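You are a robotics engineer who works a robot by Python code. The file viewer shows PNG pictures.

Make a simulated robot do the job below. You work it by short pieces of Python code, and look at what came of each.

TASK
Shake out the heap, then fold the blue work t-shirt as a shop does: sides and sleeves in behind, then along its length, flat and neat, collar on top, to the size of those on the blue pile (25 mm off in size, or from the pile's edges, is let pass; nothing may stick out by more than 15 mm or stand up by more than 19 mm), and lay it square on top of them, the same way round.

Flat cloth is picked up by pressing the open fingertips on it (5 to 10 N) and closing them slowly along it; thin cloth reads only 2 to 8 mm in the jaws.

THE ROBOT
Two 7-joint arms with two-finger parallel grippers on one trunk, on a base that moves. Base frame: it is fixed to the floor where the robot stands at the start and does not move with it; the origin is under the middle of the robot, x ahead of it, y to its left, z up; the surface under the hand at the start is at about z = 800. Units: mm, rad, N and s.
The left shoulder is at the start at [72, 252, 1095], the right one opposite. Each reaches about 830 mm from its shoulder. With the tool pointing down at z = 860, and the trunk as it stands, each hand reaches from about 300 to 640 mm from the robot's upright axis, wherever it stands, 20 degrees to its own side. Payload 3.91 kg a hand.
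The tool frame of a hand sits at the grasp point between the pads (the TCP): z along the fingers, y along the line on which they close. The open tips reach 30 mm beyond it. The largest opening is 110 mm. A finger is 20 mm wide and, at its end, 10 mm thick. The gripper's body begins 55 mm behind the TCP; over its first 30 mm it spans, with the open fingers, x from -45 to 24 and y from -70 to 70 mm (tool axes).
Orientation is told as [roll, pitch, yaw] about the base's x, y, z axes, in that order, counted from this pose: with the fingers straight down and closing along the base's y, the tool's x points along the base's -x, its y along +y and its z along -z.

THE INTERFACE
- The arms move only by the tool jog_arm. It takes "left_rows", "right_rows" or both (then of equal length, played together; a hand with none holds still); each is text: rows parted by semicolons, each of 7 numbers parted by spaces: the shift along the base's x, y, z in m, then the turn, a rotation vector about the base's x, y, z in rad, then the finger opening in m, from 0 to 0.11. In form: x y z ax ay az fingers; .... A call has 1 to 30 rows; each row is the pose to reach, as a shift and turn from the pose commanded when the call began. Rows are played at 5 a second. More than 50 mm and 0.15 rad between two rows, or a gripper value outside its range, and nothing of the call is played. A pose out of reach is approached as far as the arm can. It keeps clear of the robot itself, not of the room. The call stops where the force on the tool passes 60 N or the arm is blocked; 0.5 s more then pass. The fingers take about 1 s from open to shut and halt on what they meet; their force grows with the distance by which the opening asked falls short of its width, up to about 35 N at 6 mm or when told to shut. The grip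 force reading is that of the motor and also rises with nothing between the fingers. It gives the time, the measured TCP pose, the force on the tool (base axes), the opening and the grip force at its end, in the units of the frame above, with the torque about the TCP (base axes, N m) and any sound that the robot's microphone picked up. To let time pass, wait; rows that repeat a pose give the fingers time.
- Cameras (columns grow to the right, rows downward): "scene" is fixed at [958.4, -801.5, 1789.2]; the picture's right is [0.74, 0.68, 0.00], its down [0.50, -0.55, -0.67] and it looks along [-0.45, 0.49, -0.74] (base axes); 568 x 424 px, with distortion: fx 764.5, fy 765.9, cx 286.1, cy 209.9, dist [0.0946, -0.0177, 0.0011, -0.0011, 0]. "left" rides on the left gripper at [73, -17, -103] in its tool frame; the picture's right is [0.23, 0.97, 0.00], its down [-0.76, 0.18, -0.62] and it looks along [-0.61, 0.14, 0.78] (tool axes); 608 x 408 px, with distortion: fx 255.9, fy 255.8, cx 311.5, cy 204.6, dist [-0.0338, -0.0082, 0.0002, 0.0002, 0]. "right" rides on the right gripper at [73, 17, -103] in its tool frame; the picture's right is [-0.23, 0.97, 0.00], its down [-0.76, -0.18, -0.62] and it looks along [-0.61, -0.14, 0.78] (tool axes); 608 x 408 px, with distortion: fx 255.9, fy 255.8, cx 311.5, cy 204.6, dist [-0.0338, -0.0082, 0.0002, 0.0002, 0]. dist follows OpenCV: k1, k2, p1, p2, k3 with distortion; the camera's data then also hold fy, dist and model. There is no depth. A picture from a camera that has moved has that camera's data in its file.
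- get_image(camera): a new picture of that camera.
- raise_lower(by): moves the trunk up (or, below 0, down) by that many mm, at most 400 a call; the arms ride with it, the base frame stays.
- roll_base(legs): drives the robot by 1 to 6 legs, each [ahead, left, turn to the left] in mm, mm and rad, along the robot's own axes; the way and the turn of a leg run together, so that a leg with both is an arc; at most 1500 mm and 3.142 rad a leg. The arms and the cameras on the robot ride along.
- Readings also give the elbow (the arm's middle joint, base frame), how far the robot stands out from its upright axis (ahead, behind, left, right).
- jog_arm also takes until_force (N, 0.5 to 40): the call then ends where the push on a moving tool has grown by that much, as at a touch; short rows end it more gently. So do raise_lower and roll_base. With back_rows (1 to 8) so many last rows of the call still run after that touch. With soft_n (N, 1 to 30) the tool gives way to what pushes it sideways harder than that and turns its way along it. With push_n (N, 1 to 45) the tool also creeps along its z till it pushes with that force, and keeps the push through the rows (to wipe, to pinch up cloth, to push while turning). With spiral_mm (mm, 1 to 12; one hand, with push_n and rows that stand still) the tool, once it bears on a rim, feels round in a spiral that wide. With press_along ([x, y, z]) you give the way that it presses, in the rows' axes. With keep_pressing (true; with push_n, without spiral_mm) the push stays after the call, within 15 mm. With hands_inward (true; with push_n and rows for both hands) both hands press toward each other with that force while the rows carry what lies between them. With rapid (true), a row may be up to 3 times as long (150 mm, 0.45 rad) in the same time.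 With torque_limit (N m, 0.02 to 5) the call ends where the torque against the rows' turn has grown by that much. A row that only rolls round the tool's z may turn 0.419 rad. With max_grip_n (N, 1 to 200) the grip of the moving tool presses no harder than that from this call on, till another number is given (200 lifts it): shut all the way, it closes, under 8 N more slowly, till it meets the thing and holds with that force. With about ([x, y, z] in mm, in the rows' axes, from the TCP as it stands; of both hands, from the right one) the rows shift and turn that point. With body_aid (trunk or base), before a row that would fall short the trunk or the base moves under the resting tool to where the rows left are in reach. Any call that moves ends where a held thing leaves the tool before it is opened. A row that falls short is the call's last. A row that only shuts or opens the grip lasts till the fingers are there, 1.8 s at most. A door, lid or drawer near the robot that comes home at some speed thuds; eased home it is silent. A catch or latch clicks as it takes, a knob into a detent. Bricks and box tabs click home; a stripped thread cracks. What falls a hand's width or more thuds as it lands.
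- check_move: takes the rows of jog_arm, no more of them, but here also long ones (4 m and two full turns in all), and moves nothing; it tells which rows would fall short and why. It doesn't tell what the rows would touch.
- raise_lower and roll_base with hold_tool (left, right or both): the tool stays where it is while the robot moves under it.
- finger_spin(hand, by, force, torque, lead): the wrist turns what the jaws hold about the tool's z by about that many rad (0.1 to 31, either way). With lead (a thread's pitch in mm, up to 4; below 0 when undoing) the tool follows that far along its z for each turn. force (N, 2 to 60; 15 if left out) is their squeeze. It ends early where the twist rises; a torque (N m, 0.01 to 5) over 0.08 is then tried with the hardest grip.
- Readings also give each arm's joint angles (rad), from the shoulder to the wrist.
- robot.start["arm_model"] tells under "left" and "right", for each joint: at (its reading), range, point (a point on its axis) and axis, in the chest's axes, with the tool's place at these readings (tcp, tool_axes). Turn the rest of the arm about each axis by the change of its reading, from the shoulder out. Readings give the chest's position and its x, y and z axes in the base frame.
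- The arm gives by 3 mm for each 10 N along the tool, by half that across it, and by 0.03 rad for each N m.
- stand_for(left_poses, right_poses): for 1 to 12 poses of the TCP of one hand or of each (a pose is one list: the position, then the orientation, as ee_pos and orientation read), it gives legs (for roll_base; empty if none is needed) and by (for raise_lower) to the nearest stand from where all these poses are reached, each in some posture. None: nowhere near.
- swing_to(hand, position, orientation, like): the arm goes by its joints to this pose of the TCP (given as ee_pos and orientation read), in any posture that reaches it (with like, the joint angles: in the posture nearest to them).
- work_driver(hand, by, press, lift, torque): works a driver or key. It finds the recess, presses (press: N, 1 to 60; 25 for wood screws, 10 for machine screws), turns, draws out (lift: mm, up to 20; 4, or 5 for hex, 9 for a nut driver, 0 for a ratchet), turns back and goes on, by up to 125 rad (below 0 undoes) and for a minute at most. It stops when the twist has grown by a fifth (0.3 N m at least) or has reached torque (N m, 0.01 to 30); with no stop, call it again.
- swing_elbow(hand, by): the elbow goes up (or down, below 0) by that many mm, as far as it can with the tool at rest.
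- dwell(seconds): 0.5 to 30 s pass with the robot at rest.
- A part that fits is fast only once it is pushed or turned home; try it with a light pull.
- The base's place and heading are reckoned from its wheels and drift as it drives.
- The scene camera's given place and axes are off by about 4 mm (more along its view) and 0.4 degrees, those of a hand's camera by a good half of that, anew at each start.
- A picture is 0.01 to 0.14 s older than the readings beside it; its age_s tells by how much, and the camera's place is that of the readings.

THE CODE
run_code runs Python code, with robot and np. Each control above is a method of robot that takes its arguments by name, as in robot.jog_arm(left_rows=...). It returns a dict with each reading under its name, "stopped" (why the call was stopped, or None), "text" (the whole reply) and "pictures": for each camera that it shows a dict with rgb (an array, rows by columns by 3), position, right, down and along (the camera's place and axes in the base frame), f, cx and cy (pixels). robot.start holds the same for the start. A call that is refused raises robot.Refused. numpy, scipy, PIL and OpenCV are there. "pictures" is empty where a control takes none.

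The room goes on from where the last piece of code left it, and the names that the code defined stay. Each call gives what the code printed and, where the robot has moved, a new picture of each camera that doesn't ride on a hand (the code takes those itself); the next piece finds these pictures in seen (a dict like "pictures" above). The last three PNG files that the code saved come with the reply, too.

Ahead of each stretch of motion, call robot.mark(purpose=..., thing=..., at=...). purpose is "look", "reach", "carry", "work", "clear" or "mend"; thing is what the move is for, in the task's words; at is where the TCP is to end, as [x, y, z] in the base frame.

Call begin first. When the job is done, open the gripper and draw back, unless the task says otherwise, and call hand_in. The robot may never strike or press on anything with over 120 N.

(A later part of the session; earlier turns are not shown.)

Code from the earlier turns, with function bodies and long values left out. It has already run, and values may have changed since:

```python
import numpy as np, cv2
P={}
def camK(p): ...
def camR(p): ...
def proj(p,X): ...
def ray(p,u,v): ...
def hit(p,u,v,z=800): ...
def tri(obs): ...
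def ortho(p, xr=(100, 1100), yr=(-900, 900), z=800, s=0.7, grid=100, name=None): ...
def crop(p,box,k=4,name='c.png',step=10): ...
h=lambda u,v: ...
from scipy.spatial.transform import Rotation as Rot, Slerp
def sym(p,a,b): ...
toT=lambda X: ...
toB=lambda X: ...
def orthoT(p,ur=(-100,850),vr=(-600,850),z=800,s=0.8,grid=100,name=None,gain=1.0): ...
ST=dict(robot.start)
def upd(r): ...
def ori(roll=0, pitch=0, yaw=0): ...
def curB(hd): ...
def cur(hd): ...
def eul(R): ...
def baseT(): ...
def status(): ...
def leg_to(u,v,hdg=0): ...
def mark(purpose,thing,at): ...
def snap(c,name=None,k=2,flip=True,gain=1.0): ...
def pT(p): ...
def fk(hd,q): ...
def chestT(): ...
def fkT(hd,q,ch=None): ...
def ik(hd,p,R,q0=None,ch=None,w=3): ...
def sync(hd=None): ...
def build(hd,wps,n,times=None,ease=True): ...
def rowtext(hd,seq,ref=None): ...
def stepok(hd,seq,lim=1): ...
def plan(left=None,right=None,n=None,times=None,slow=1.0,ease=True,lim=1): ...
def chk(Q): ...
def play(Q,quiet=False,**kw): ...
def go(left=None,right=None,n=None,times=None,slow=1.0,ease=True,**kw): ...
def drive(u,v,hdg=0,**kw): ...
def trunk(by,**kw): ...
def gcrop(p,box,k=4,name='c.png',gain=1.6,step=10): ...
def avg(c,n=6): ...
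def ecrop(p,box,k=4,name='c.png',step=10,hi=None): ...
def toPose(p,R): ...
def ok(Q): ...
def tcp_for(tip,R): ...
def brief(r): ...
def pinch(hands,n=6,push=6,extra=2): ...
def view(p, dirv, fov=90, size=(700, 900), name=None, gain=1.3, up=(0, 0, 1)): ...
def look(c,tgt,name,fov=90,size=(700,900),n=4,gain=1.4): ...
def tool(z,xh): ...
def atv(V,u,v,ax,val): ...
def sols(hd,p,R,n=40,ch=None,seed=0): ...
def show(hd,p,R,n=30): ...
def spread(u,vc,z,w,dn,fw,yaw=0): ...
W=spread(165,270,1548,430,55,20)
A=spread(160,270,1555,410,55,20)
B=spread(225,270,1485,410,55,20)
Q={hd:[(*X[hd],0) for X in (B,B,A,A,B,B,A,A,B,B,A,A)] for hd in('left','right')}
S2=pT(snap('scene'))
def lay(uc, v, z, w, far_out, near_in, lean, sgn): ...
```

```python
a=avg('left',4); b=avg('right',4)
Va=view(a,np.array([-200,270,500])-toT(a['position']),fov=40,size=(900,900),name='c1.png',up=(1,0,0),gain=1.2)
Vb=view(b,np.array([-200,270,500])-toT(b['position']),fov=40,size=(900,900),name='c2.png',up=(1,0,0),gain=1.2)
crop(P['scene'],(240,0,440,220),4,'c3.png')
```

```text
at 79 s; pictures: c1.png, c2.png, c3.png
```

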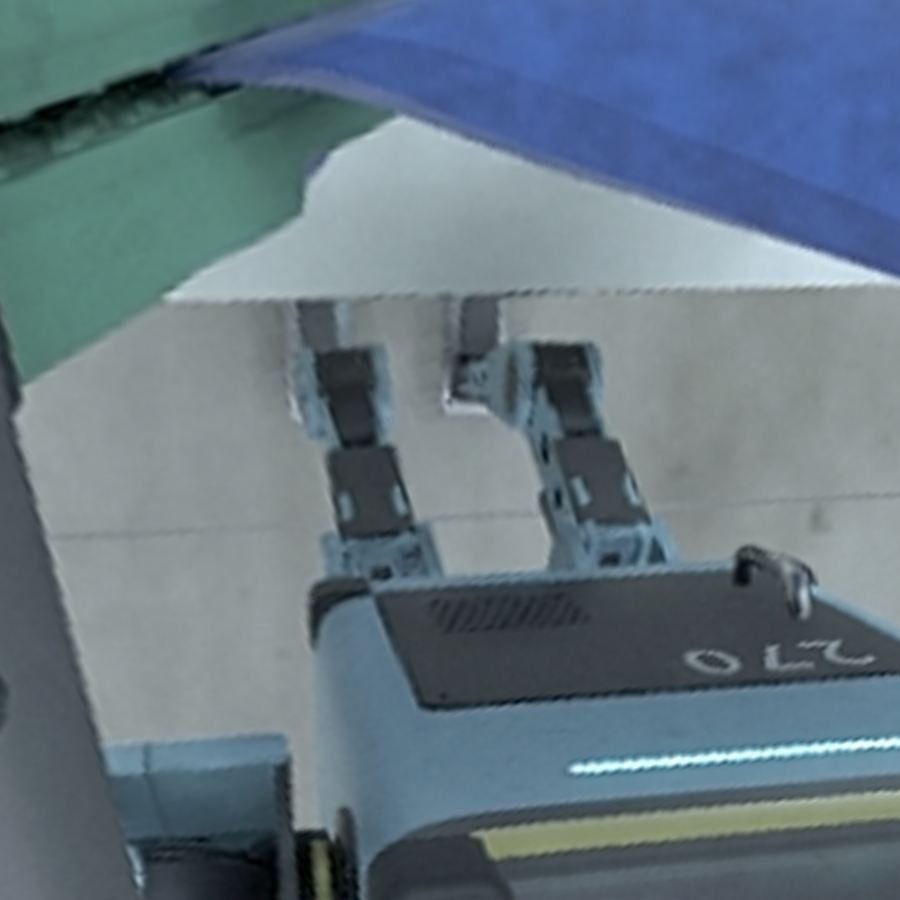

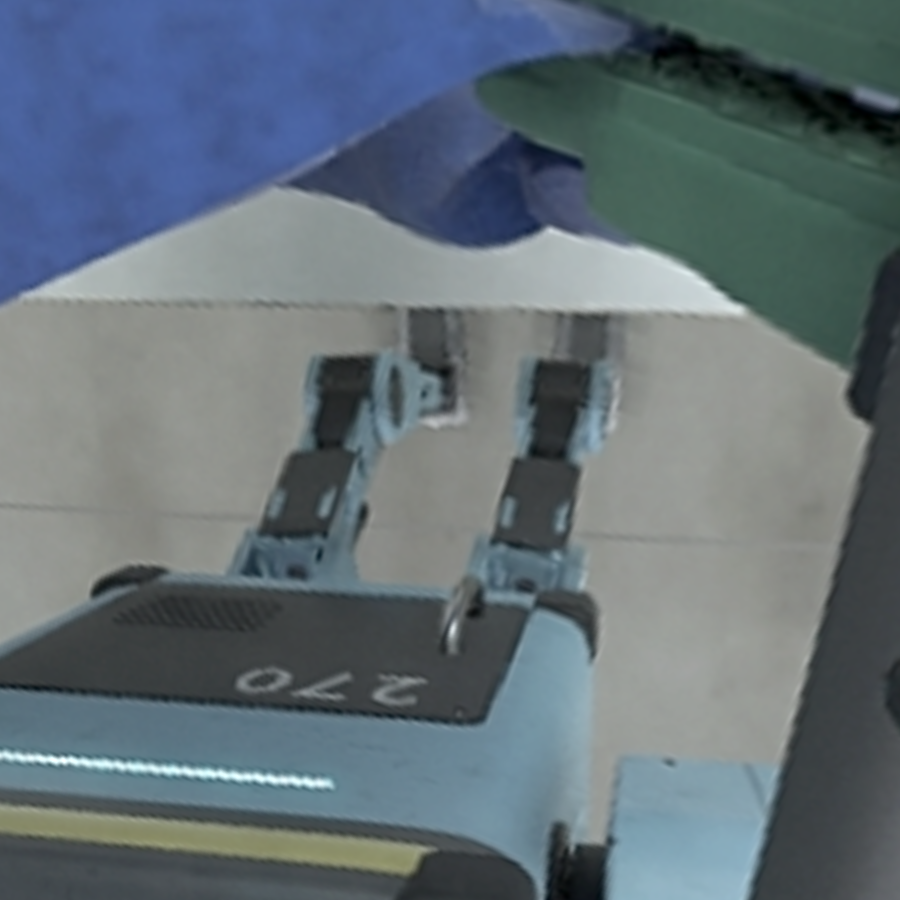

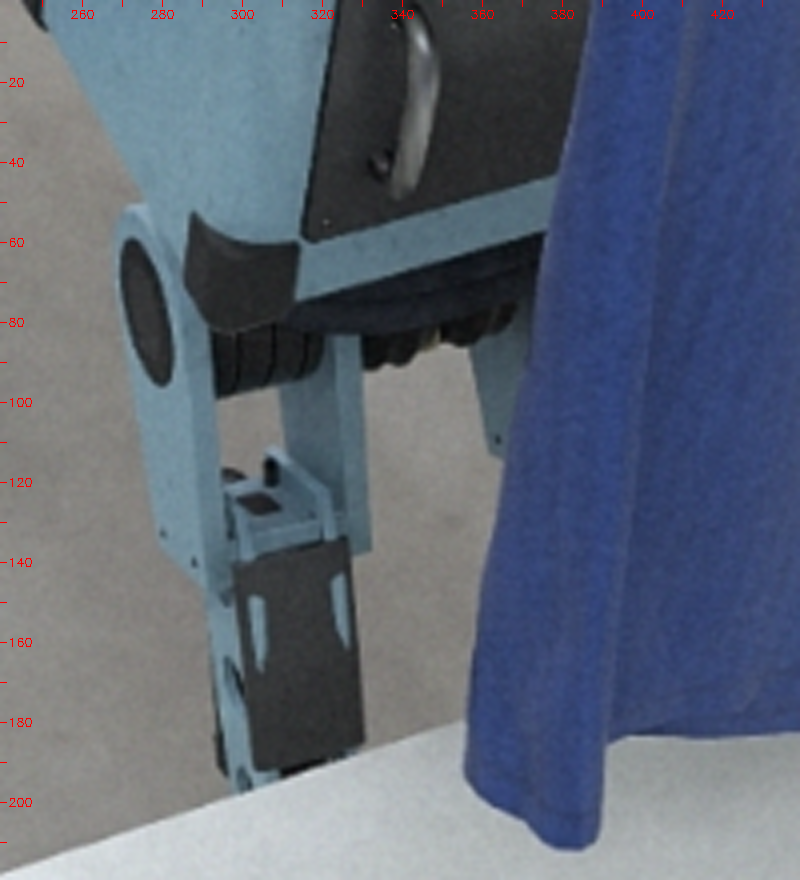

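```python
b0=np.array([baseT()[0],baseT()[1],0])
for nm,x,y in [('knee L',(347,350),(343,358)),('knee R',(562,346),(562,364)),('chest bottom L',(375,590),(165,585)),('heel R inner',(447,410),(545,435)),('thigh cover',(362,450),(322,452))]:
    X,e=tri([(Va,*x),(Vb,*y)]); print(nm,(X-b0).round(),np.round(e,1))
def chest_at(u,v,hdg,dz=0):
    # trunk model from the two readings: z 1105: x 56, tilt 30.1 ; z 1250: x -1, tilt 11
    z=1250+dz; x=np.interp(z,[1105,1250,1265],[56,-1,-8]); t=np.interp(z,[1105,1250,1265],[30.1,11,9])
    Rz=Rot.from_euler('z',hdg,degrees=True).as_matrix()
    return np.array([u,v,0])+Rz@np.array([x,0,z]), Rz@Rot.from_euler('y',t,degrees=True).as_matrix()
def rel(pose,stand):
    # a pose meant for the stand (u,v,hdg), as it lies against the robot where it stands now
    bu,bv,bt=baseT(); Rz=Rot.from_euler('z',bt-np.radians(stand[2])).as_matrix()
    return (np.array([bu,bv,0])+Rz@(np.array(pose[0])-[stand[0],stand[1],0]), Rz@pose[1])
def relW(W,stand): return {k:rel(v,stand) for k,v in W.items()}
def mid(W1,W2,t):
    return {k:((1-t)*W1[k][0]+t*W2[k][0],Slerp([0,1],Rot.from_matrix([W1[k][1],W2[k][1]]))(t).as_matrix()) for k in W1}
def planW(Ws,n=None,slow=1.0,times=None,**kw):
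    return plan(left=[W['left'] for W in Ws],right=[W['right'] for W in Ws],n=n,slow=slow,times=times or list(range(1,len(Ws)+1)),**kw)
for hdg,dv,uc in((-60,250,280),(-60,180,280),(-50,200,280),(-50,130,280)):
    st=(-200,900+dv,hdg)
    Ws=[relW(lay(uc,900,z,410,fo,ni,le,-1),st) for z,fo,ni,le in((1400,-20,25,-10),(1150,0,20,-5),(950,0,15,0),(835,5,10,0))]
    print(hdg,dv,[(W['left'][0]-b0).round() for W in Ws[:1]],[(W['right'][0]-b0).round() for W in Ws[:1]])
    ok(planW(Ws,n=28))
```

```text
knee L [122. 103. 521.] [7.7 7.7]
knee R [ 119. -111.  511.] [4.8 4.8]
chest bottom L [ 50. 124. 934.] [6.6 6.6]
heel R inner [-54. -62. 127.] [13.6 13.6]
thigh cover [ 52. 100. 617.] [5.8 5.8]
-60 250 [array([ 559.,  468., 1400.])] [array([ 354.,  113., 1400.])]
check(31 rows): left hand would fall short: row 4, 5, 6, 7, 8, 9, 10, 11 (row 4: joint 6 at its end (1 is at the shoulder); short by 17.0 mm and 0.017 rad; another posture of the arm reaches the last pose; with body_aid the robot looks for a place from which the rows are in reach)
right hand would fall short: row 2, 3, 4, 5, 6, 7, 8, 9, 10, 11, 12, 13, 14, 15, 16, 17, 18, 19, 20, 21, 22, 23, 24, 25, 26, 27, 28, 29, 30 (row 2: joint 2 at its end (1 is at the shoulder); short by 12.0 mm and 0.017 rad; another posture of the arm reaches the last pose; with body_aid the robot looks for a place from which the rows are in reach)
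-60 180 [array([ 499.,  503., 1400.])] [array([ 293.,  148., 1400.])]
check(35 rows): left hand would fall short: row 4, 5, 6, 7, 8, 9, 10 (row 4: joint 3, 6 at its end (1 is at the shoulder); short by 12.0 mm and 0.017 rad; another posture of the arm reaches the last pose; with body_aid the robot looks for a place from which the rows are in reach)
right hand would fall short: row 3, 4, 5, 6, 7, 8, 9, 10, 11, 12, 13, 14, 15, 16, 17, 18, 19, 20, 21, 22, 23, 24, 25, 26, 27, 28, 29, 30 (row 3: joint 2 at its end (1 is at the shoulder); short by 48.0 mm and 0.035 rad; another posture of the arm reaches the last pose; with body_aid the robot looks for a place from which the rows are in reach)
-50 200 [array([ 594.,  396., 1400.])] [array([ 330.,   82., 1400.])]
check(29 rows): left hand would fall short: row 4, 5, 6, 7, 8, 9, 10, 11 (row 4: joint 6 at its end (1 is at the shoulder); short by 34.0 mm and 0.07 rad; another posture of the arm reaches the last pose; with body_aid the robot looks for a place from which the rows are in reach)
right hand would fall short: row 3, 4, 5, 6, 7, 8, 9, 10, 11, 12, 13, 14, 15, 16, 17, 18, 19, 20, 21, 22, 23, 24, 25, 26, 27, 28, 29 (row 3: joint 2 at its end (1 is at the shoulder); short by 48.0 mm and 0.07 rad; another posture of the arm reaches the last pose; with body_aid the robot looks for a place from which the rows are in reach)
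-50 130 [array([ 540.,  441., 1400.])] [array([ 276.,  127., 1400.])]
check(33 rows): left hand would fall short: row 5, 6, 7, 8, 9, 10 (row 5: joint 3, 6 at its end (1 is at the shoulder); short by 36.0 mm and 0.07 rad; another posture of the arm reaches the last pose; with body_aid the robot looks for a place from which the rows are in reach)
right hand would fall short: row 3, 4, 5, 6, 7, 8, 9, 10, 11, 12, 13, 14, 15, 16, 17, 18, 19, 20, 21, 22, 23, 24, 25, 26, 27, 28, 29, 30 (row 3: joint 2 at its end (1 is at the shoulder); short by 36.0 mm and 0.052 rad; another posture of the arm reaches the last pose; with body_aid the robot looks for a place from which the rows are in reach)
at 79 s; pictures: scene
```

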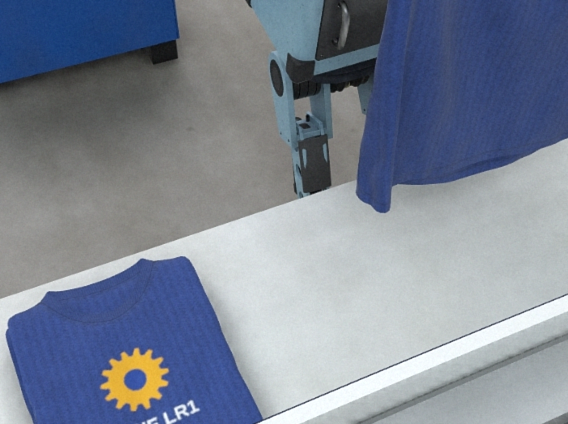

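```python
import re
def short(Q):
    n=len(next(iter(Q.values()))); idx=np.unique(np.linspace(0,n-1,min(n,30)).round().astype(int))
    r=robot.check_move(**{k+'_rows':rowtext(k,[v[i] for i in idx]) for k,v in Q.items()}); t=brief(r)
    t=re.sub(r'; with body_aid[^)]*','',t); t=t.replace(' (1 is at the shoulder)','')
    t=re.sub(r'row (\d+), (?:\d+, )*(\d+) \(',r'rows \1-\2 (',t)
    return t
for hdg,dv,uc,ub in((-55,200,280,-200),(-45,130,280,-200),(-40,60,280,-200),(-45,60,260,-200),(-60,120,280,-200),(-35,0,260,-200)):
    st=(ub,900+dv,hdg)
    Ws=[spread(190,270,1250,410,60,30)]+[relW(lay(uc,900,z,410,fo,ni,le,-1),st) for z,fo,ni,le in((1100,0,25,-15),(960,5,20,-10),(835,10,15,-5))]
    print(hdg,dv,(Ws[1]['left'][0]-b0).round(),(Ws[1]['right'][0]-b0).round(),short(planW(Ws,n=28)))
```

```text
-55 200 [ 557.  446. 1100.] [ 322.  110. 1100.] right hand would fall short: rows 13-30 (row 13: joint 2 at its end; short by 43.0 mm and 0.035 rad; another posture of the arm reaches the last pose)
-45 130 [ 576.  392. 1100.] [ 286.  102. 1100.] right hand would fall short: rows 13-30 (row 13: joint 2 at its end; short by 74.0 mm and 0.105 rad; another posture of the arm reaches the last pose)
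-40 60 [ 563.  394. 1100.] [ 249.  131. 1100.] right hand would fall short: rows 13-30 (row 13: joint 2 at its end; short by 75.0 mm and 0.105 rad; another posture of the arm reaches the last pose)
-45 60 [ 513.  428. 1100.] [ 223.  138. 1100.] right hand would fall short: rows 13-30 (row 13: joint 2 at its end; short by 87.0 mm and 0.087 rad; another posture of the arm reaches the last pose)
-60 120 [ 447.  533. 1100.] [ 241.  178. 1100.] right hand would fall short: rows 12-30 (row 12: joint 2 at its end; short by 20.0 mm and 0.017 rad; another posture of the arm reaches the last pose)
-35 0 [ 545.  381. 1100.] [ 209.  146. 1100.] right hand would fall short: rows 12-30 (row 12: joint 2 at its end; short by 11.0 mm and 0.017 rad; another posture of the arm reaches the last pose)
at 79 s; pictures: scene
```

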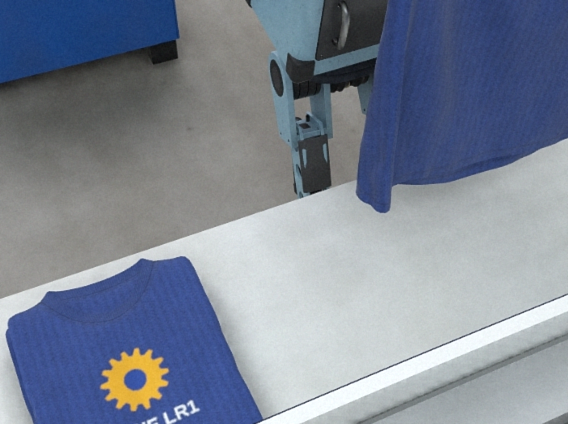

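```python
def lay2(uc,v,z,w,fo,fl,no,nl):
    # travel along +v, right hand far. fo/no: lean of the fingers toward +u; fl/nl: lean toward +v (deg)
    t=lambda a:np.tan(np.radians(a))
    return {'right':(np.array([uc+w/2,v,z],float),tool([t(fo),t(fl),-1],[-1,0,0])),'left':(np.array([uc-w/2,v,z],float),tool([t(no),t(nl),-1],[1,0,0]))}
for hdg,ub in((50,-190),(60,-190),(70,-190)):
  for d0,d1 in((60,330),(100,380),(150,420)):
    st=(ub,0,hdg)
    Ws=[relW(lay2(280,d0,1490,410,30,35,50,30),st),relW(lay2(280,(d0+d1)/2,1300,410,25,35,40,25),st),relW(lay2(280,d1,1150,410,25,35,35,25),st)]
    print(hdg,d0,d1,(Ws[0]['left'][0]-b0).round(),(Ws[0]['right'][0]-b0).round(),short(planW(Ws,n=30)))
```

```text
50 60 330 [ 216. -164. 1490.] [ 480. -479. 1490.] left hand would fall short: rows 4-30 (row 4: the arm would meet the robot's body; short by 38.0 mm and 0.035 rad; another posture of the arm reaches the last pose)
50 100 380 [ 247. -139. 1490.] [ 510. -453. 1490.] left hand would fall short: rows 4-30 (row 4: the arm would meet the robot's body; short by 22.0 mm and 0.035 rad; another posture of the arm reaches the last pose)
right hand would fall short: rows 29-30 (row 29: joint 1, 2 at its end; short by 9.0 mm and 0.0 rad; another posture of the arm reaches the last pose)
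50 150 420 [ 285. -107. 1490.] [ 549. -421. 1490.] left hand would fall short: rows 5-30 (row 5: the arm would meet the robot's body; short by 40.0 mm and 0.07 rad; another posture of the arm reaches the last pose)
right hand would fall short: rows 25-30 (row 25: joint 1, 2 at its end; short by 11.0 mm and 0.0 rad; another posture of the arm reaches the last pose)
60 60 330 [ 184. -200. 1490.] [ 389. -555. 1490.] left hand would fall short: rows 4-30 (row 4: the arm would meet the robot's body; short by 31.0 mm and 0.017 rad; another posture of the arm reaches the last pose)
60 100 380 [ 219. -180. 1490.] [ 424. -535. 1490.] left hand would fall short: rows 4-30 (row 4: the arm would meet the robot's body; short by 35.0 mm and 0.035 rad; another posture of the arm reaches the last pose)
60 150 420 [ 262. -155. 1490.] [ 467. -510. 1490.] left hand would fall short: rows 4-30 (row 4: the arm would meet the robot's body; short by 20.0 mm and 0.017 rad; another posture of the arm reaches the last pose)
70 60 330 [ 147. -229. 1490.] [ 287. -614. 1490.] left hand would fall short: rows 4-30 (row 4: the arm would meet the robot's body; short by 64.0 mm and 0.052 rad; another posture of the arm reaches the last pose)
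70 100 380 [ 185. -215. 1490.] [ 325. -600. 1490.] left hand would fall short: rows 4-30 (row 4: the arm would meet the robot's body; short by 26.0 mm and 0.017 rad; another posture of the arm reaches the last pose)
70 150 420 [ 232. -198. 1490.] [ 372. -583. 1490.] left hand would fall short: rows 4-30 (row 4: the arm would meet the robot's body; short by 27.0 mm and 0.017 rad; another posture of the arm reaches the last pose)
at 79 s; pictures: scene
```

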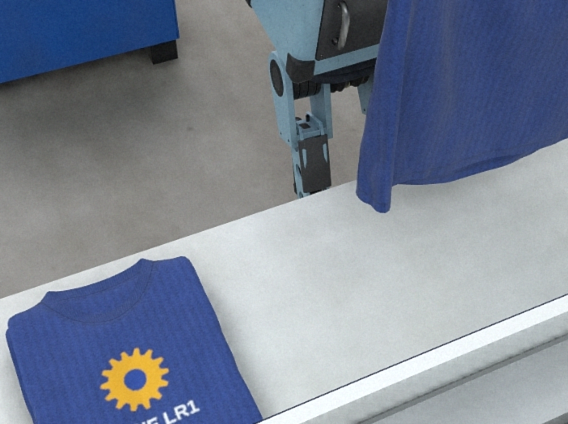

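```python
def lay3(uc,v,z,w,fo,fl,no,nl):
    # travel along -v, left hand far. fo/no: lean of the fingers toward +u; fl/nl: lean toward +v (hem)
    t=lambda a:np.tan(np.radians(a))
    return {'left':(np.array([uc+w/2,v,z],float),tool([t(fo),t(fl),-1],[-1,0,0])),'right':(np.array([uc-w/2,v,z],float),tool([t(no),t(nl),-1],[1,0,0]))}
for via in (spread(80,200,1120,410,50,15),spread(60,150,1100,410,45,10,-10),spread(60,120,1050,410,45,10,-10),spread(100,220,1000,410,45,10,-10)):
  for hdg,dv in ((-45,130),(-35,60)):
    st=(-215,900+dv,hdg)
    Ws=[via]+[relW(lay3(270,900,z,410,fo,fl,no,nl),st) for z,fo,fl,no,nl in((980,10,0,25,20),(835,20,5,20,25))]
    print((via['right'][0]-b0).round(),hdg,dv,(Ws[1]['left'][0]-b0).round(),(Ws[1]['right'][0]-b0).round(),short(planW(Ws,n=30,times=[1.2,2.4,2.8])))
```

```text
[ 298. -275. 1120.] -45 130 [580. 396. 980.] [290. 106. 980.] left hand would fall short: row 13 (row 13: joint 4 at its end; short by 22.0 mm and 0.0 rad; another posture of the arm reaches the last pose)
right hand would fall short: rows 17-30 (row 17: joint 4 at its end; short by 22.0 mm and 0.035 rad; another posture of the arm reaches the last pose)
[ 298. -275. 1120.] -35 60 [600. 346. 980.] [264. 111. 980.] left hand would fall short: row 13 (row 13: joint 4 at its end; short by 22.0 mm and 0.0 rad; another posture of the arm reaches the last pose)
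right hand would fall short: rows 16-30 (row 16: joint 4 at its end; short by 35.0 mm and 0.087 rad; another posture of the arm reaches the last pose)
[ 242. -322. 1100.] -45 130 [580. 396. 980.] [290. 106. 980.] right hand would fall short: rows 15-30 (row 15: joint 4 at its end; short by 13.0 mm and 0.035 rad; another posture of the arm reaches the last pose)
[ 242. -322. 1100.] -35 60 [600. 346. 980.] [264. 111. 980.] right hand would fall short: rows 15-30 (row 15: joint 4 at its end; short by 18.0 mm and 0.052 rad; another posture of the arm reaches the last pose)
[ 242. -352. 1050.] -45 130 [580. 396. 980.] [290. 106. 980.] right hand would fall short: rows 17-28 (row 17: joint 4 at its end; short by 37.0 mm and 0.052 rad; another posture of the arm reaches the last pose)
[ 242. -352. 1050.] -35 60 [600. 346. 980.] [264. 111. 980.] right hand would fall short: rows 16-30 (row 16: joint 4 at its end; short by 27.0 mm and 0.052 rad; another posture of the arm reaches the last pose)
[ 282. -252. 1000.] -45 130 [580. 396. 980.] [290. 106. 980.] every row is in reach
[ 282. -252. 1000.] -35 60 [600. 346. 980.] [264. 111. 980.] right hand would fall short: rows 16-30 (row 16: joint 4 at its end; short by 15.0 mm and 0.035 rad; another posture of the arm reaches the last pose)
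at 79 s; pictures: scene
```

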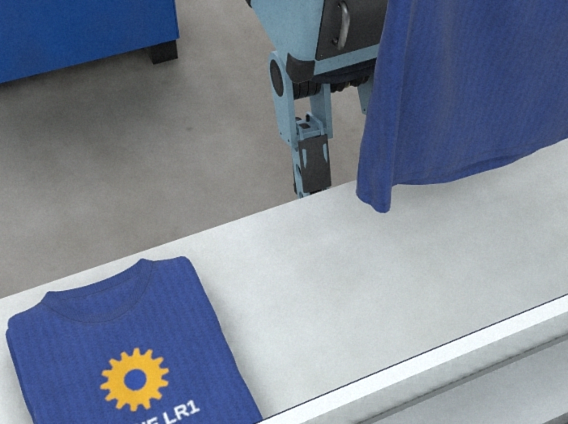

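```python
mark('carry','t-shirt, to spread it on the table',[160,1050,1554])
drive(-255,1170,-45)
a=avg('left',3); b=avg('right',3)
bu,bv,bt=baseT()
Va=view(a,np.array([bu+60,bv-60,200])-toT(a['position']),fov=50,size=(900,900),name='c1.png',up=(1,-1,0),gain=1.2)
Vb=view(b,np.array([bu+60,bv-60,200])-toT(b['position']),fov=50,size=(900,900),name='c2.png',up=(1,-1,0),gain=1.2)
snap('right','right.png')
```

```text
cut short: leg 1
left [ 159.  1044.6 1554.1] [-11.3  33.4  43.4] open 2.8 grip 26.8 F [-0.9 -0.9 -0.7] q [ 2.52  0.62 -1.18  1.16 -0.93  1.93 -0.48] elb [ 207. 1310. 1451.]
right [-140.8  762.5 1553.5] [  11.1   33.4 -136.9] open 3.9 grip 23.2 F [ 0.5 -0.2 -0.2] q [-0.17  2.54  1.07  1.16 -0.4   1.68 -0.81] elb [-466.  798. 1513.]
base [-252.8 1180.4] -47.0 chest [-253. 1181. 1250.] tilt 10.9 trunk [-499.0, 15.0] t 87.0 stopped None
at 88 s; pictures: scene, c1.png, c2.png, right.png
```

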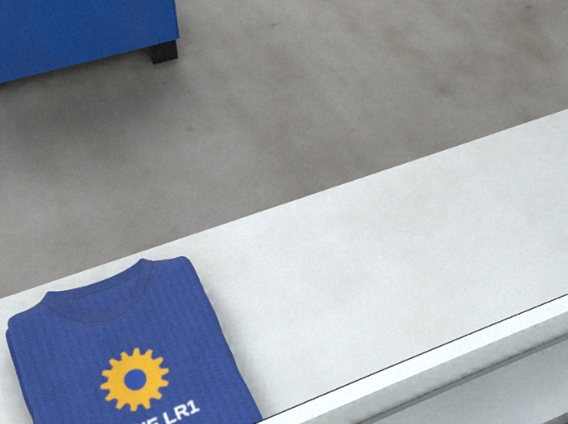

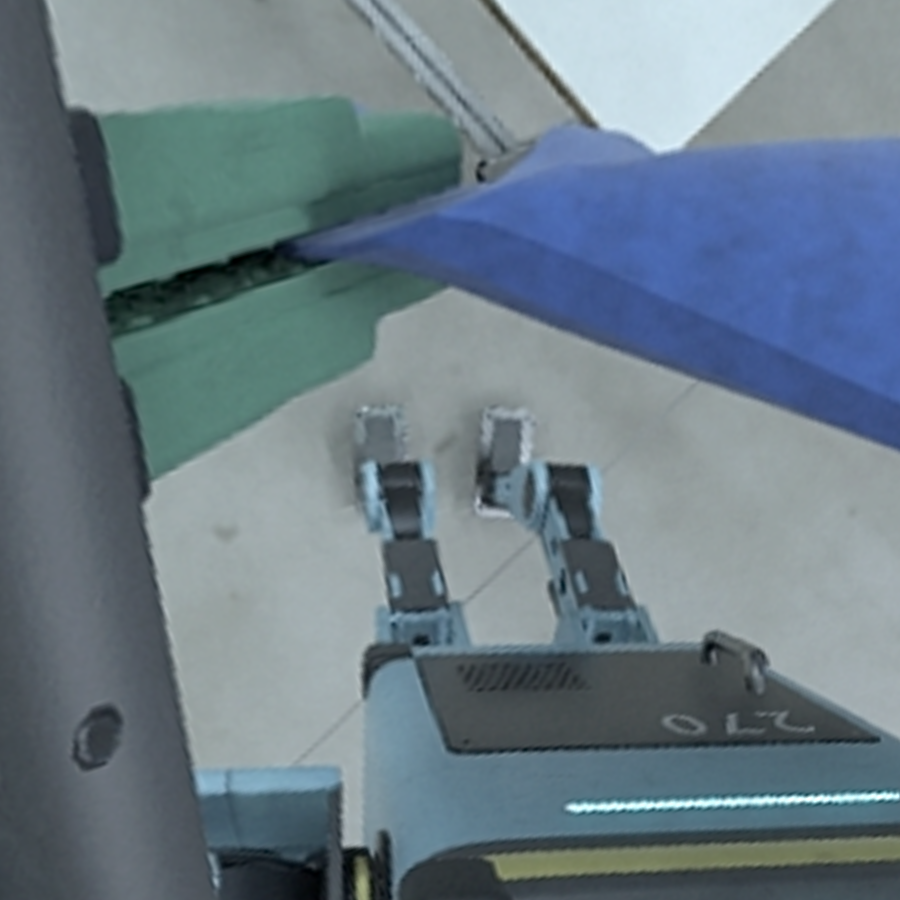

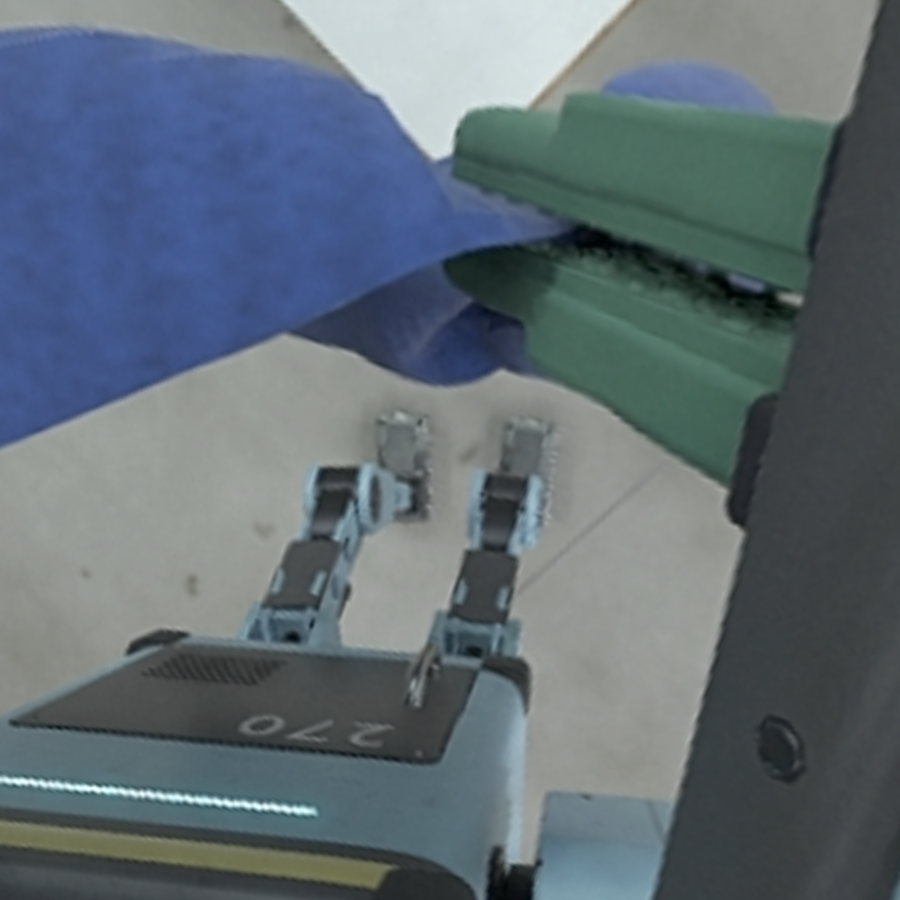

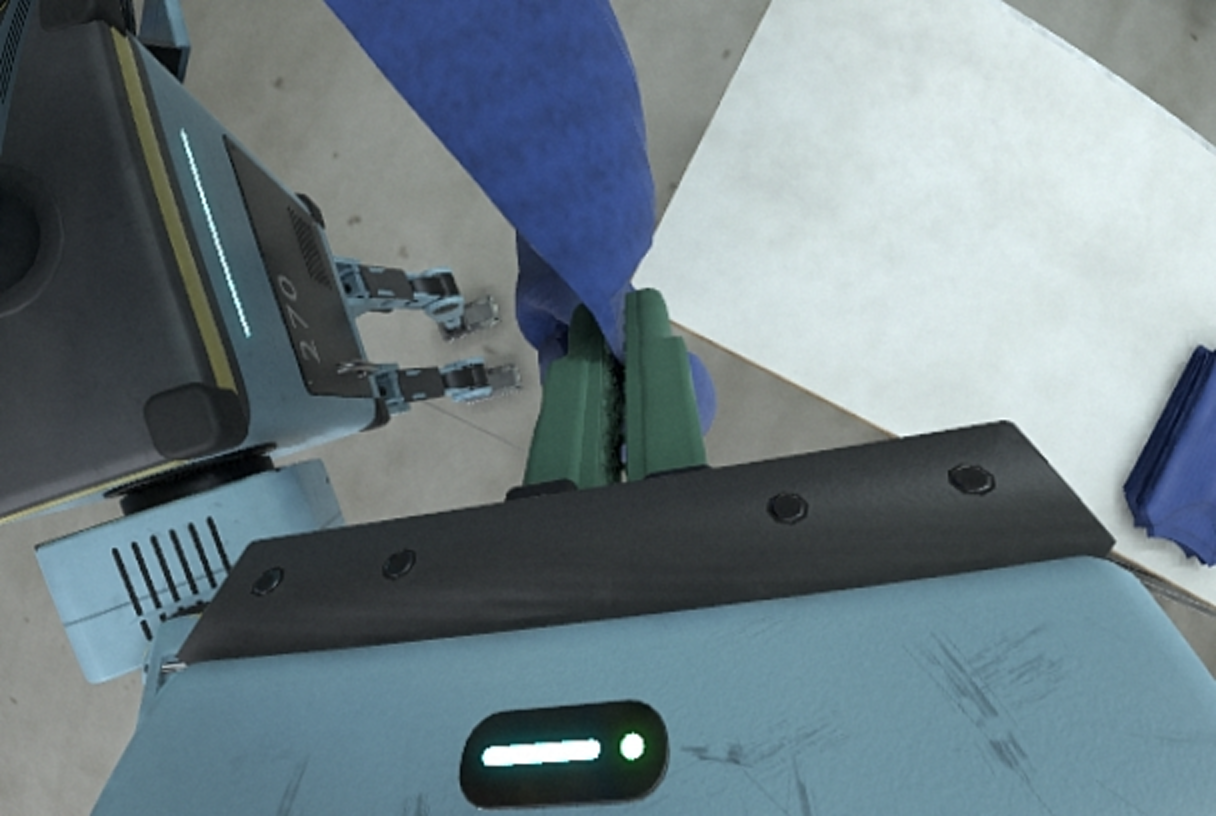

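```python
def torob(X):
    bu,bv,bt=baseT(); return Rot.from_euler('z',-bt).apply(np.array(X)-[bu,bv,0])
for q in [(357,408),(403,406),(483,410),(530,410),(477,515)]: print(torob(hit(Va,*q,20)).round())
rT=pT(P['right'])
for q in [(772,0),(660,225),(680,325),(890,434),(1003,0),(1215,152),(1130,560)]: print(q,hit(rT,*h(*q)).round())
for q in [(490,0),(598,125),(686,147),(835,0)]: print(q,hit(Va,*q).round())
print(hit(Va,485,170,0).round())
orthoT(P['right'],(-200,850),(-500,1000),s=0.75,name='c1.png')
```

```text
[122. 143.  20.]
[127.  64.  20.]
[122. -78.  20.]
[ 123. -162.   20.]
[-70. -75.  20.]
(772, 0) [563. 796. 800.]
(660, 225) [132. 799. 800.]
(680, 325) [ -5. 693. 800.]
(890, 434) [-10. 271. 800.]
(1003, 0) [778. 428. 800.]
(1215, 152) [766. -89. 800.]
(1130, 560) [ -13. -286.  800.]
(490, 0) [203. 786. 800.]
(598, 125) [ 61. 788. 800.]
(686, 147) [-10. 741. 800.]
(835, 0) [-13. 556. 800.]
[ 60. 746.   0.]
at 88 s; pictures: c1.png
```

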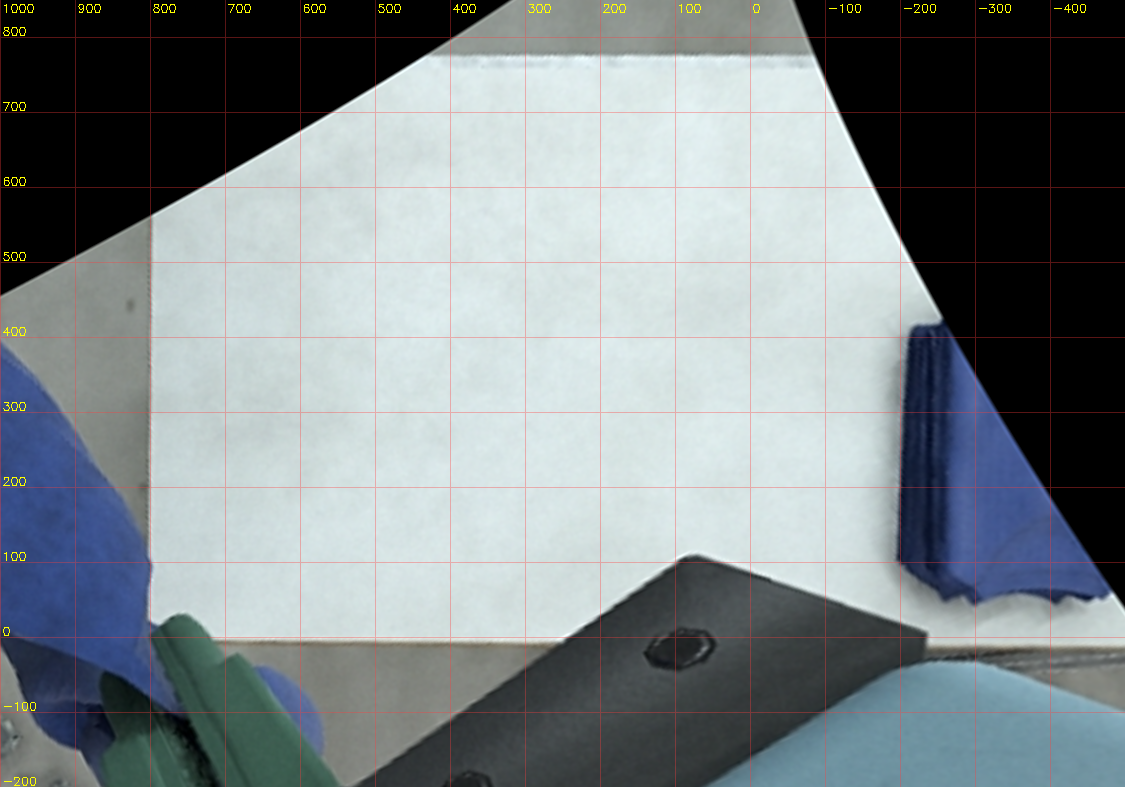

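```python
def spreadR(x,y,z,w,dn,fw,yaw=0):
    bu,bv,bt=baseT(); c=np.array([bu,bv,0])+Rot.from_euler('z',bt).apply([x,y,z])
    return spread(c[0],c[1],z,w,dn,fw,yaw+np.degrees(bt))
bu,bv,bt=baseT()
for uc,dv,fo in((300,130,20),(300,160,20),(290,130,20),(280,130,15),(280,160,15),(270,130,10)):
  for via in (spreadR(320,-40,1000,408,45,10,-10),spreadR(330,0,1000,408,45,10,-10)):
    Ws=[spreadR(330,-10,1330,408,50,15,-3),via,lay3(uc,bv-dv,900,408,fo,0,25,20),lay3(uc,bv-dv,832,408,fo+3,0,20,25)]
    print(uc,dv,fo,torob(via['right'][0]).round(),torob(Ws[2]['left'][0]).round(),torob(Ws[2]['right'][0]).round(),short(planW(Ws,n=30,times=[.6,1.3,2.4,2.7])))
```

```text
300 130 20 [ 285. -241. 1000.] [611. 465. 900.] [333. 166. 900.] right hand would fall short: rows 20-30 (row 20: joint 1, 2 at its end; short by 59.0 mm and 0.07 rad; another posture of the arm reaches the last pose)
300 130 20 [ 295. -201. 1000.] [611. 465. 900.] [333. 166. 900.] right hand would fall short: rows 20-30 (row 20: joint 1, 2 at its end; short by 78.0 mm and 0.105 rad; another posture of the arm reaches the last pose)
300 160 20 [ 285. -241. 1000.] [633. 444. 900.] [355. 146. 900.] right hand would fall short: rows 20-30 (row 20: joint 1, 2 at its end; short by 47.0 mm and 0.052 rad; another posture of the arm reaches the last pose)
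300 160 20 [ 295. -201. 1000.] [633. 444. 900.] [355. 146. 900.] right hand would fall short: rows 20-30 (row 20: joint 1, 2 at its end; short by 66.0 mm and 0.087 rad; another posture of the arm reaches the last pose)
290 130 20 [ 285. -241. 1000.] [604. 457. 900.] [326. 159. 900.] right hand would fall short: rows 20-30 (row 20: joint 1, 2 at its end; short by 55.0 mm and 0.07 rad; another posture of the arm reaches the last pose)
290 130 20 [ 295. -201. 1000.] [604. 457. 900.] [326. 159. 900.] right hand would fall short: rows 20-30 (row 20: joint 1, 2 at its end; short by 74.0 mm and 0.105 rad; another posture of the arm reaches the last pose)
280 130 15 [ 285. -241. 1000.] [598. 450. 900.] [319. 152. 900.] right hand would fall short: rows 20-30 (row 20: joint 1, 2 at its end; short by 52.0 mm and 0.052 rad; another posture of the arm reaches the last pose)
280 130 15 [ 295. -201. 1000.] [598. 450. 900.] [319. 152. 900.] right hand would fall short: rows 20-30 (row 20: joint 1, 2 at its end; short by 70.0 mm and 0.087 rad; another posture of the arm reaches the last pose)
280 160 15 [ 285. -241. 1000.] [620. 430. 900.] [341. 131. 900.] right hand would fall short: rows 20-30 (row 20: joint 1, 2 at its end; short by 40.0 mm and 0.052 rad; another posture of the arm reaches the last pose)
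280 160 15 [ 295. -201. 1000.] [620. 430. 900.] [341. 131. 900.] right hand would fall short: rows 20-30 (row 20: joint 1, 2 at its end; short by 58.0 mm and 0.087 rad; another posture of the arm reaches the last pose)
270 130 10 [ 285. -241. 1000.] [591. 443. 900.] [313. 144. 900.] right hand would fall short: rows 20-30 (row 20: joint 1, 2 at its end; short by 48.0 mm and 0.052 rad; another posture of the arm reaches the last pose)
270 130 10 [ 295. -201. 1000.] [591. 443. 900.] [313. 144. 900.] right hand would fall short: rows 20-30 (row 20: joint 1, 2 at its end; short by 67.0 mm and 0.087 rad; another posture of the arm reaches the last pose)
at 88 s; pictures: scene
```

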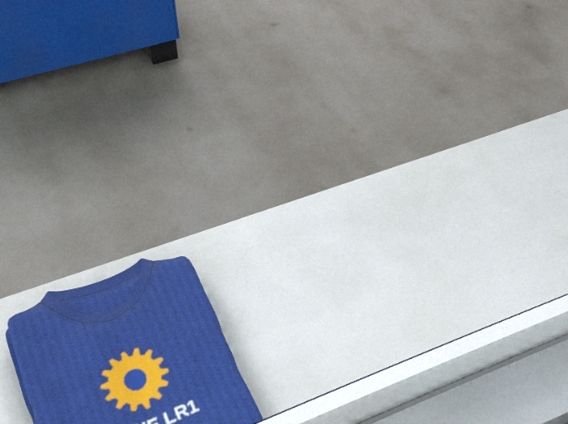

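```python
for via in (spreadR(300,-60,1000,408,45,10,-10),spreadR(300,-90,1030,408,45,10,-10),spreadR(285,-60,980,408,45,10,-10),spreadR(300,-110,1000,408,45,10,-10)):
  for uc,dv,fo in((300,130,20),(285,160,18)):
    Ws=[via,lay3(uc,bv-dv,900,408,fo,0,25,20),lay3(uc,bv-dv,832,408,fo+3,0,20,25)]
    print(uc,dv,fo,torob(via['right'][0]).round(),short(planW(Ws,n=30,times=[1.3,2.4,2.7])))
```

```text
300 130 20 [ 265. -261. 1000.] every row is in reach
285 160 18 [ 265. -261. 1000.] every row is in reach
300 130 20 [ 265. -291. 1030.] right hand would fall short: rows 17-18 (row 17: joint 4 at its end; short by 23.0 mm and 0.035 rad; another posture of the arm reaches the last pose)
285 160 18 [ 265. -291. 1030.] every row is in reach
300 130 20 [ 250. -261.  980.] right hand would fall short: rows 17-18 (row 17: joint 4 at its end; short by 36.0 mm and 0.052 rad; another posture of the arm reaches the last pose)
285 160 18 [ 250. -261.  980.] right hand would fall short: row 18 (row 18: joint 4 at its end; short by 82.0 mm and 0.105 rad; another posture of the arm reaches the last pose)
300 130 20 [ 265. -311. 1000.] every row is in reach
285 160 18 [ 265. -311. 1000.] every row is in reach
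at 88 s; pictures: scene
```

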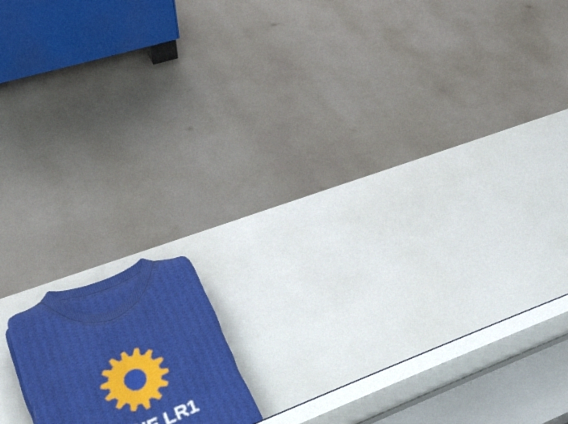

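```python
via=spreadR(302,-85,1000,385,45,10,-10)
Q=planW([via],slow=1.35)
t=short(Q); print(t)
if 'every row' in t:
    mark('carry','t-shirt, to spread it on the table',via['left'][0]); play(Q)
    for uc,dv,fo in((300,130,20),(300,150,20),(290,150,18)):
        Ws=[lay3(uc,bv-dv,900,408,fo,0,25,20),lay3(uc,bv-dv,832,408,fo+3,0,20,25)]
        print(uc,dv,short(planW(Ws,n=20,times=[1.1,1.4])))
```

```text
every row is in reach
left [  49.6 1007.6 1001.6] [-6.9 44.7 33.2] open 2.8 grip 26.7 F [ 0.1 -0.2 -0.9] q [ 1.41  1.01 -1.56  2.24 -1.55  0.74 -0.61] elb [ 268. 1381. 1177.]
right [-272.6  798.8 1001.8] [   7.2   44.5 -146.8] open 3.9 grip 23.2 F [-0.5 -1.4 -0.5] q [-0.49  1.1   0.43  2.45 -1.54  1.03 -0.86] elb [-691.  838. 1122.]
base [-252.7 1180.5] -47.0 chest [-254. 1182. 1250.] tilt 10.8 trunk [-499.0, 15.0] t 93.1 stopped None
300 130 right hand would fall short: rows 2-5 (row 2: joint 4 at its end; short by 20.0 mm and 0.017 rad; the last pose is in reach with the trunk moved by -50.0 mm)
300 150 right hand would fall short: rows 2-4 (row 2: joint 4 at its end; short by 11.0 mm and 0.017 rad; the last pose is in reach with the trunk moved by -50.0 mm)
290 150 right hand would fall short: rows 2-4 (row 2: joint 4 at its end; short by 12.0 mm and 0.017 rad; the last pose is in reach with the trunk moved by -50.0 mm)
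at 93 s; pictures: scene
```

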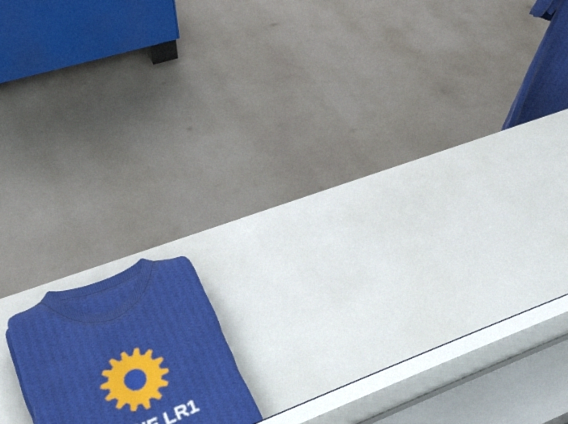

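```python
for m in (spreadR(350,40,930,390,50,10,3),spreadR(370,60,930,390,50,10,8),spreadR(385,80,930,390,50,10,12)):
    for uc,dv,fo,nl in((300,140,20,20),(300,140,20,10),(290,150,18,15)):
        Ws=[m,lay3(uc,bv-dv,895,406,fo,0,25,nl),lay3(uc,bv-dv,832,406,fo+3,0,20,nl+5)]
        print(torob(m['right'][0]).round(),uc,dv,nl,short(planW(Ws,n=24,times=[.5,1.3,1.6])))
```

```text
[ 360. -155.  930.] 300 140 20 every row is in reach
[ 360. -155.  930.] 300 140 10 every row is in reach
[ 360. -155.  930.] 290 150 15 every row is in reach
[ 397. -133.  930.] 300 140 20 every row is in reach
[ 397. -133.  930.] 300 140 10 every row is in reach
[ 397. -133.  930.] 290 150 15 every row is in reach
[ 426. -111.  930.] 300 140 20 every row is in reach
[ 426. -111.  930.] 300 140 10 every row is in reach
[ 426. -111.  930.] 290 150 15 every row is in reach
at 94 s; pictures: scene
```

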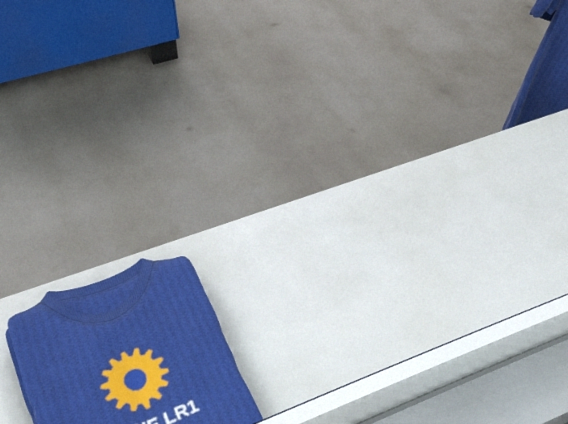

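```python
UC=300; DV=140
Ws=[spreadR(350,40,930,390,50,10,3),lay3(UC,bv-DV,895,398,20,0,25,20)]
Q=planW(Ws,times=[.5,1.3],slow=1.4); t=short(Q); print(t)
if 'every row' in t:
    mark('carry','t-shirt, to spread it on the table',Ws[-1]['left'][0]); play(Q)
    snap('left','left.png',gain=1.4); snap('right','right.png',gain=1.4)
```

```text
every row is in reach
left [ 495.9 1042.1  896.5] [ -0.1 -20.   -0. ] open 2.8 grip 26.9 F [-1.3  0.1  0. ] q [ 1.54  0.72 -1.74  0.96 -1.88  1.07 -1.92] elb [ 267. 1281. 1181.]
right [  99.2 1042.5  896.5] [-21.7  22.3 171.4] open 3.9 grip 23.4 F [ 0.5 -0.9 -0.4] q [ 0.69 -0.11 -0.98  1.62 -2.57  1.47  0.39] elb [-263.  912.  966.]
base [-252.7 1180.5] -47.0 chest [-253. 1181. 1250.] tilt 10.9 trunk [-499.0, 15.0] t 98.9 stopped None
at 100 s; pictures: scene, left.png, right.png
```

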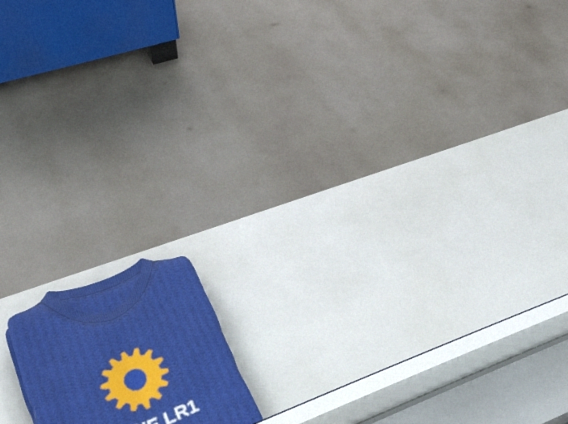

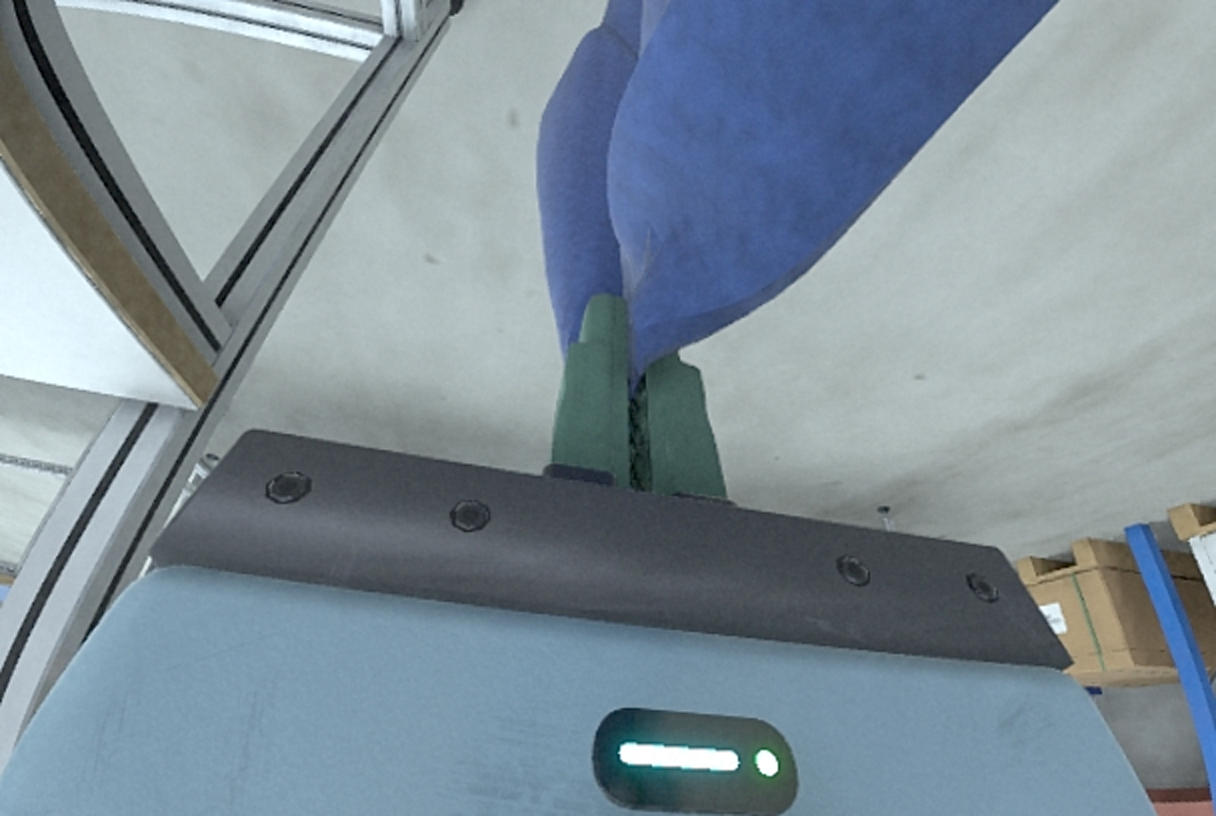

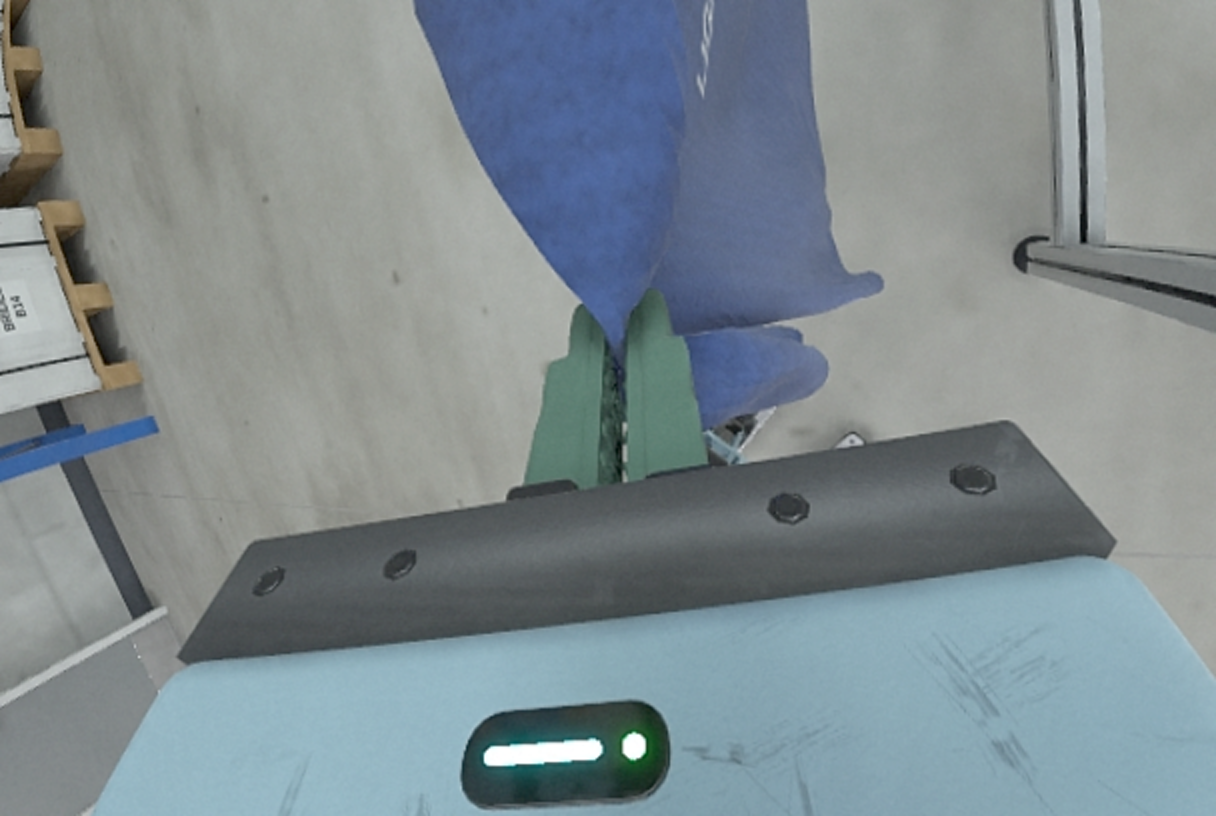

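```python
mark('work','spread the t-shirt on the table',[500,40,896])
r=drive(-248,180,-47); print(r['text'][:600])
snap('left','left.png',gain=1.4); snap('right','right.png',gain=1.4)
```

```text
stops so far: 1
stopped in leg 1: the robot was blocked (the scanner: something stands in the base's way); the commanded pose is now the measured one
left [495.7 737.1 896.7] [ -0.1 -19.9   0.1] open 2.8 grip 26.6 F [-1.2  0.2  0.1] q [ 1.54  0.72 -1.74  0.96 -1.88  1.07 -1.92] elb [ 268.  977. 1181.]
right [100.2 738.  896.5] [-21.7  22.2 171.4] open 3.9 grip 23.1 F [ 0.6 -0.6 -0.2] q [ 0.69 -0.11 -0.98  1.62 -2.57  1.47  0.38] elb [-262.  608.  966.]
base [-250.8  871.3] -47.05 chest [-253.  876. 1250.] tilt 10.9 trunk [-499.0, 15.0] t 106.7 stopped stopped in leg 1: the robot was blocked (the scanner: something stands in the base's way); the commanded pose is now the measured one
time: 106.7
left_ee_pos: [1081.0, 340.7, 896.7]
left_orientation: [-0.002, -0.347, -0.401]
left_ft_force: [-1.0, 0.6, 0.1]
left_ft_torque: [0.05, 0.05, 0.05]
left_opening: 2.8
left_grip_force: 26.6
left_joint angles: [1.536, 0.717, -1.737, 0.965, -1.881, 1.07, -1.92]
left_elbow: [965.1, 650.9, 1181.0]
right_ee_pos: [717.4, 496.5, 896.5]
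right_orientation: [-0.379, 0.387, 2.589]
right_ft_force: [0.3, -0.8, -0.2]
right_ft_torque: [0.01, -0.12, 0.04]
right_opening: 3.9
right_grip_force: 23.1
right_joint angles: [0.686, -0.112, -0.984, 1.621, -2.571, 1.47, 0.384]
right_elbow: [333.0, 519.1, 966.0]
at 107 s; pictures: scene, left.png, right.png
```

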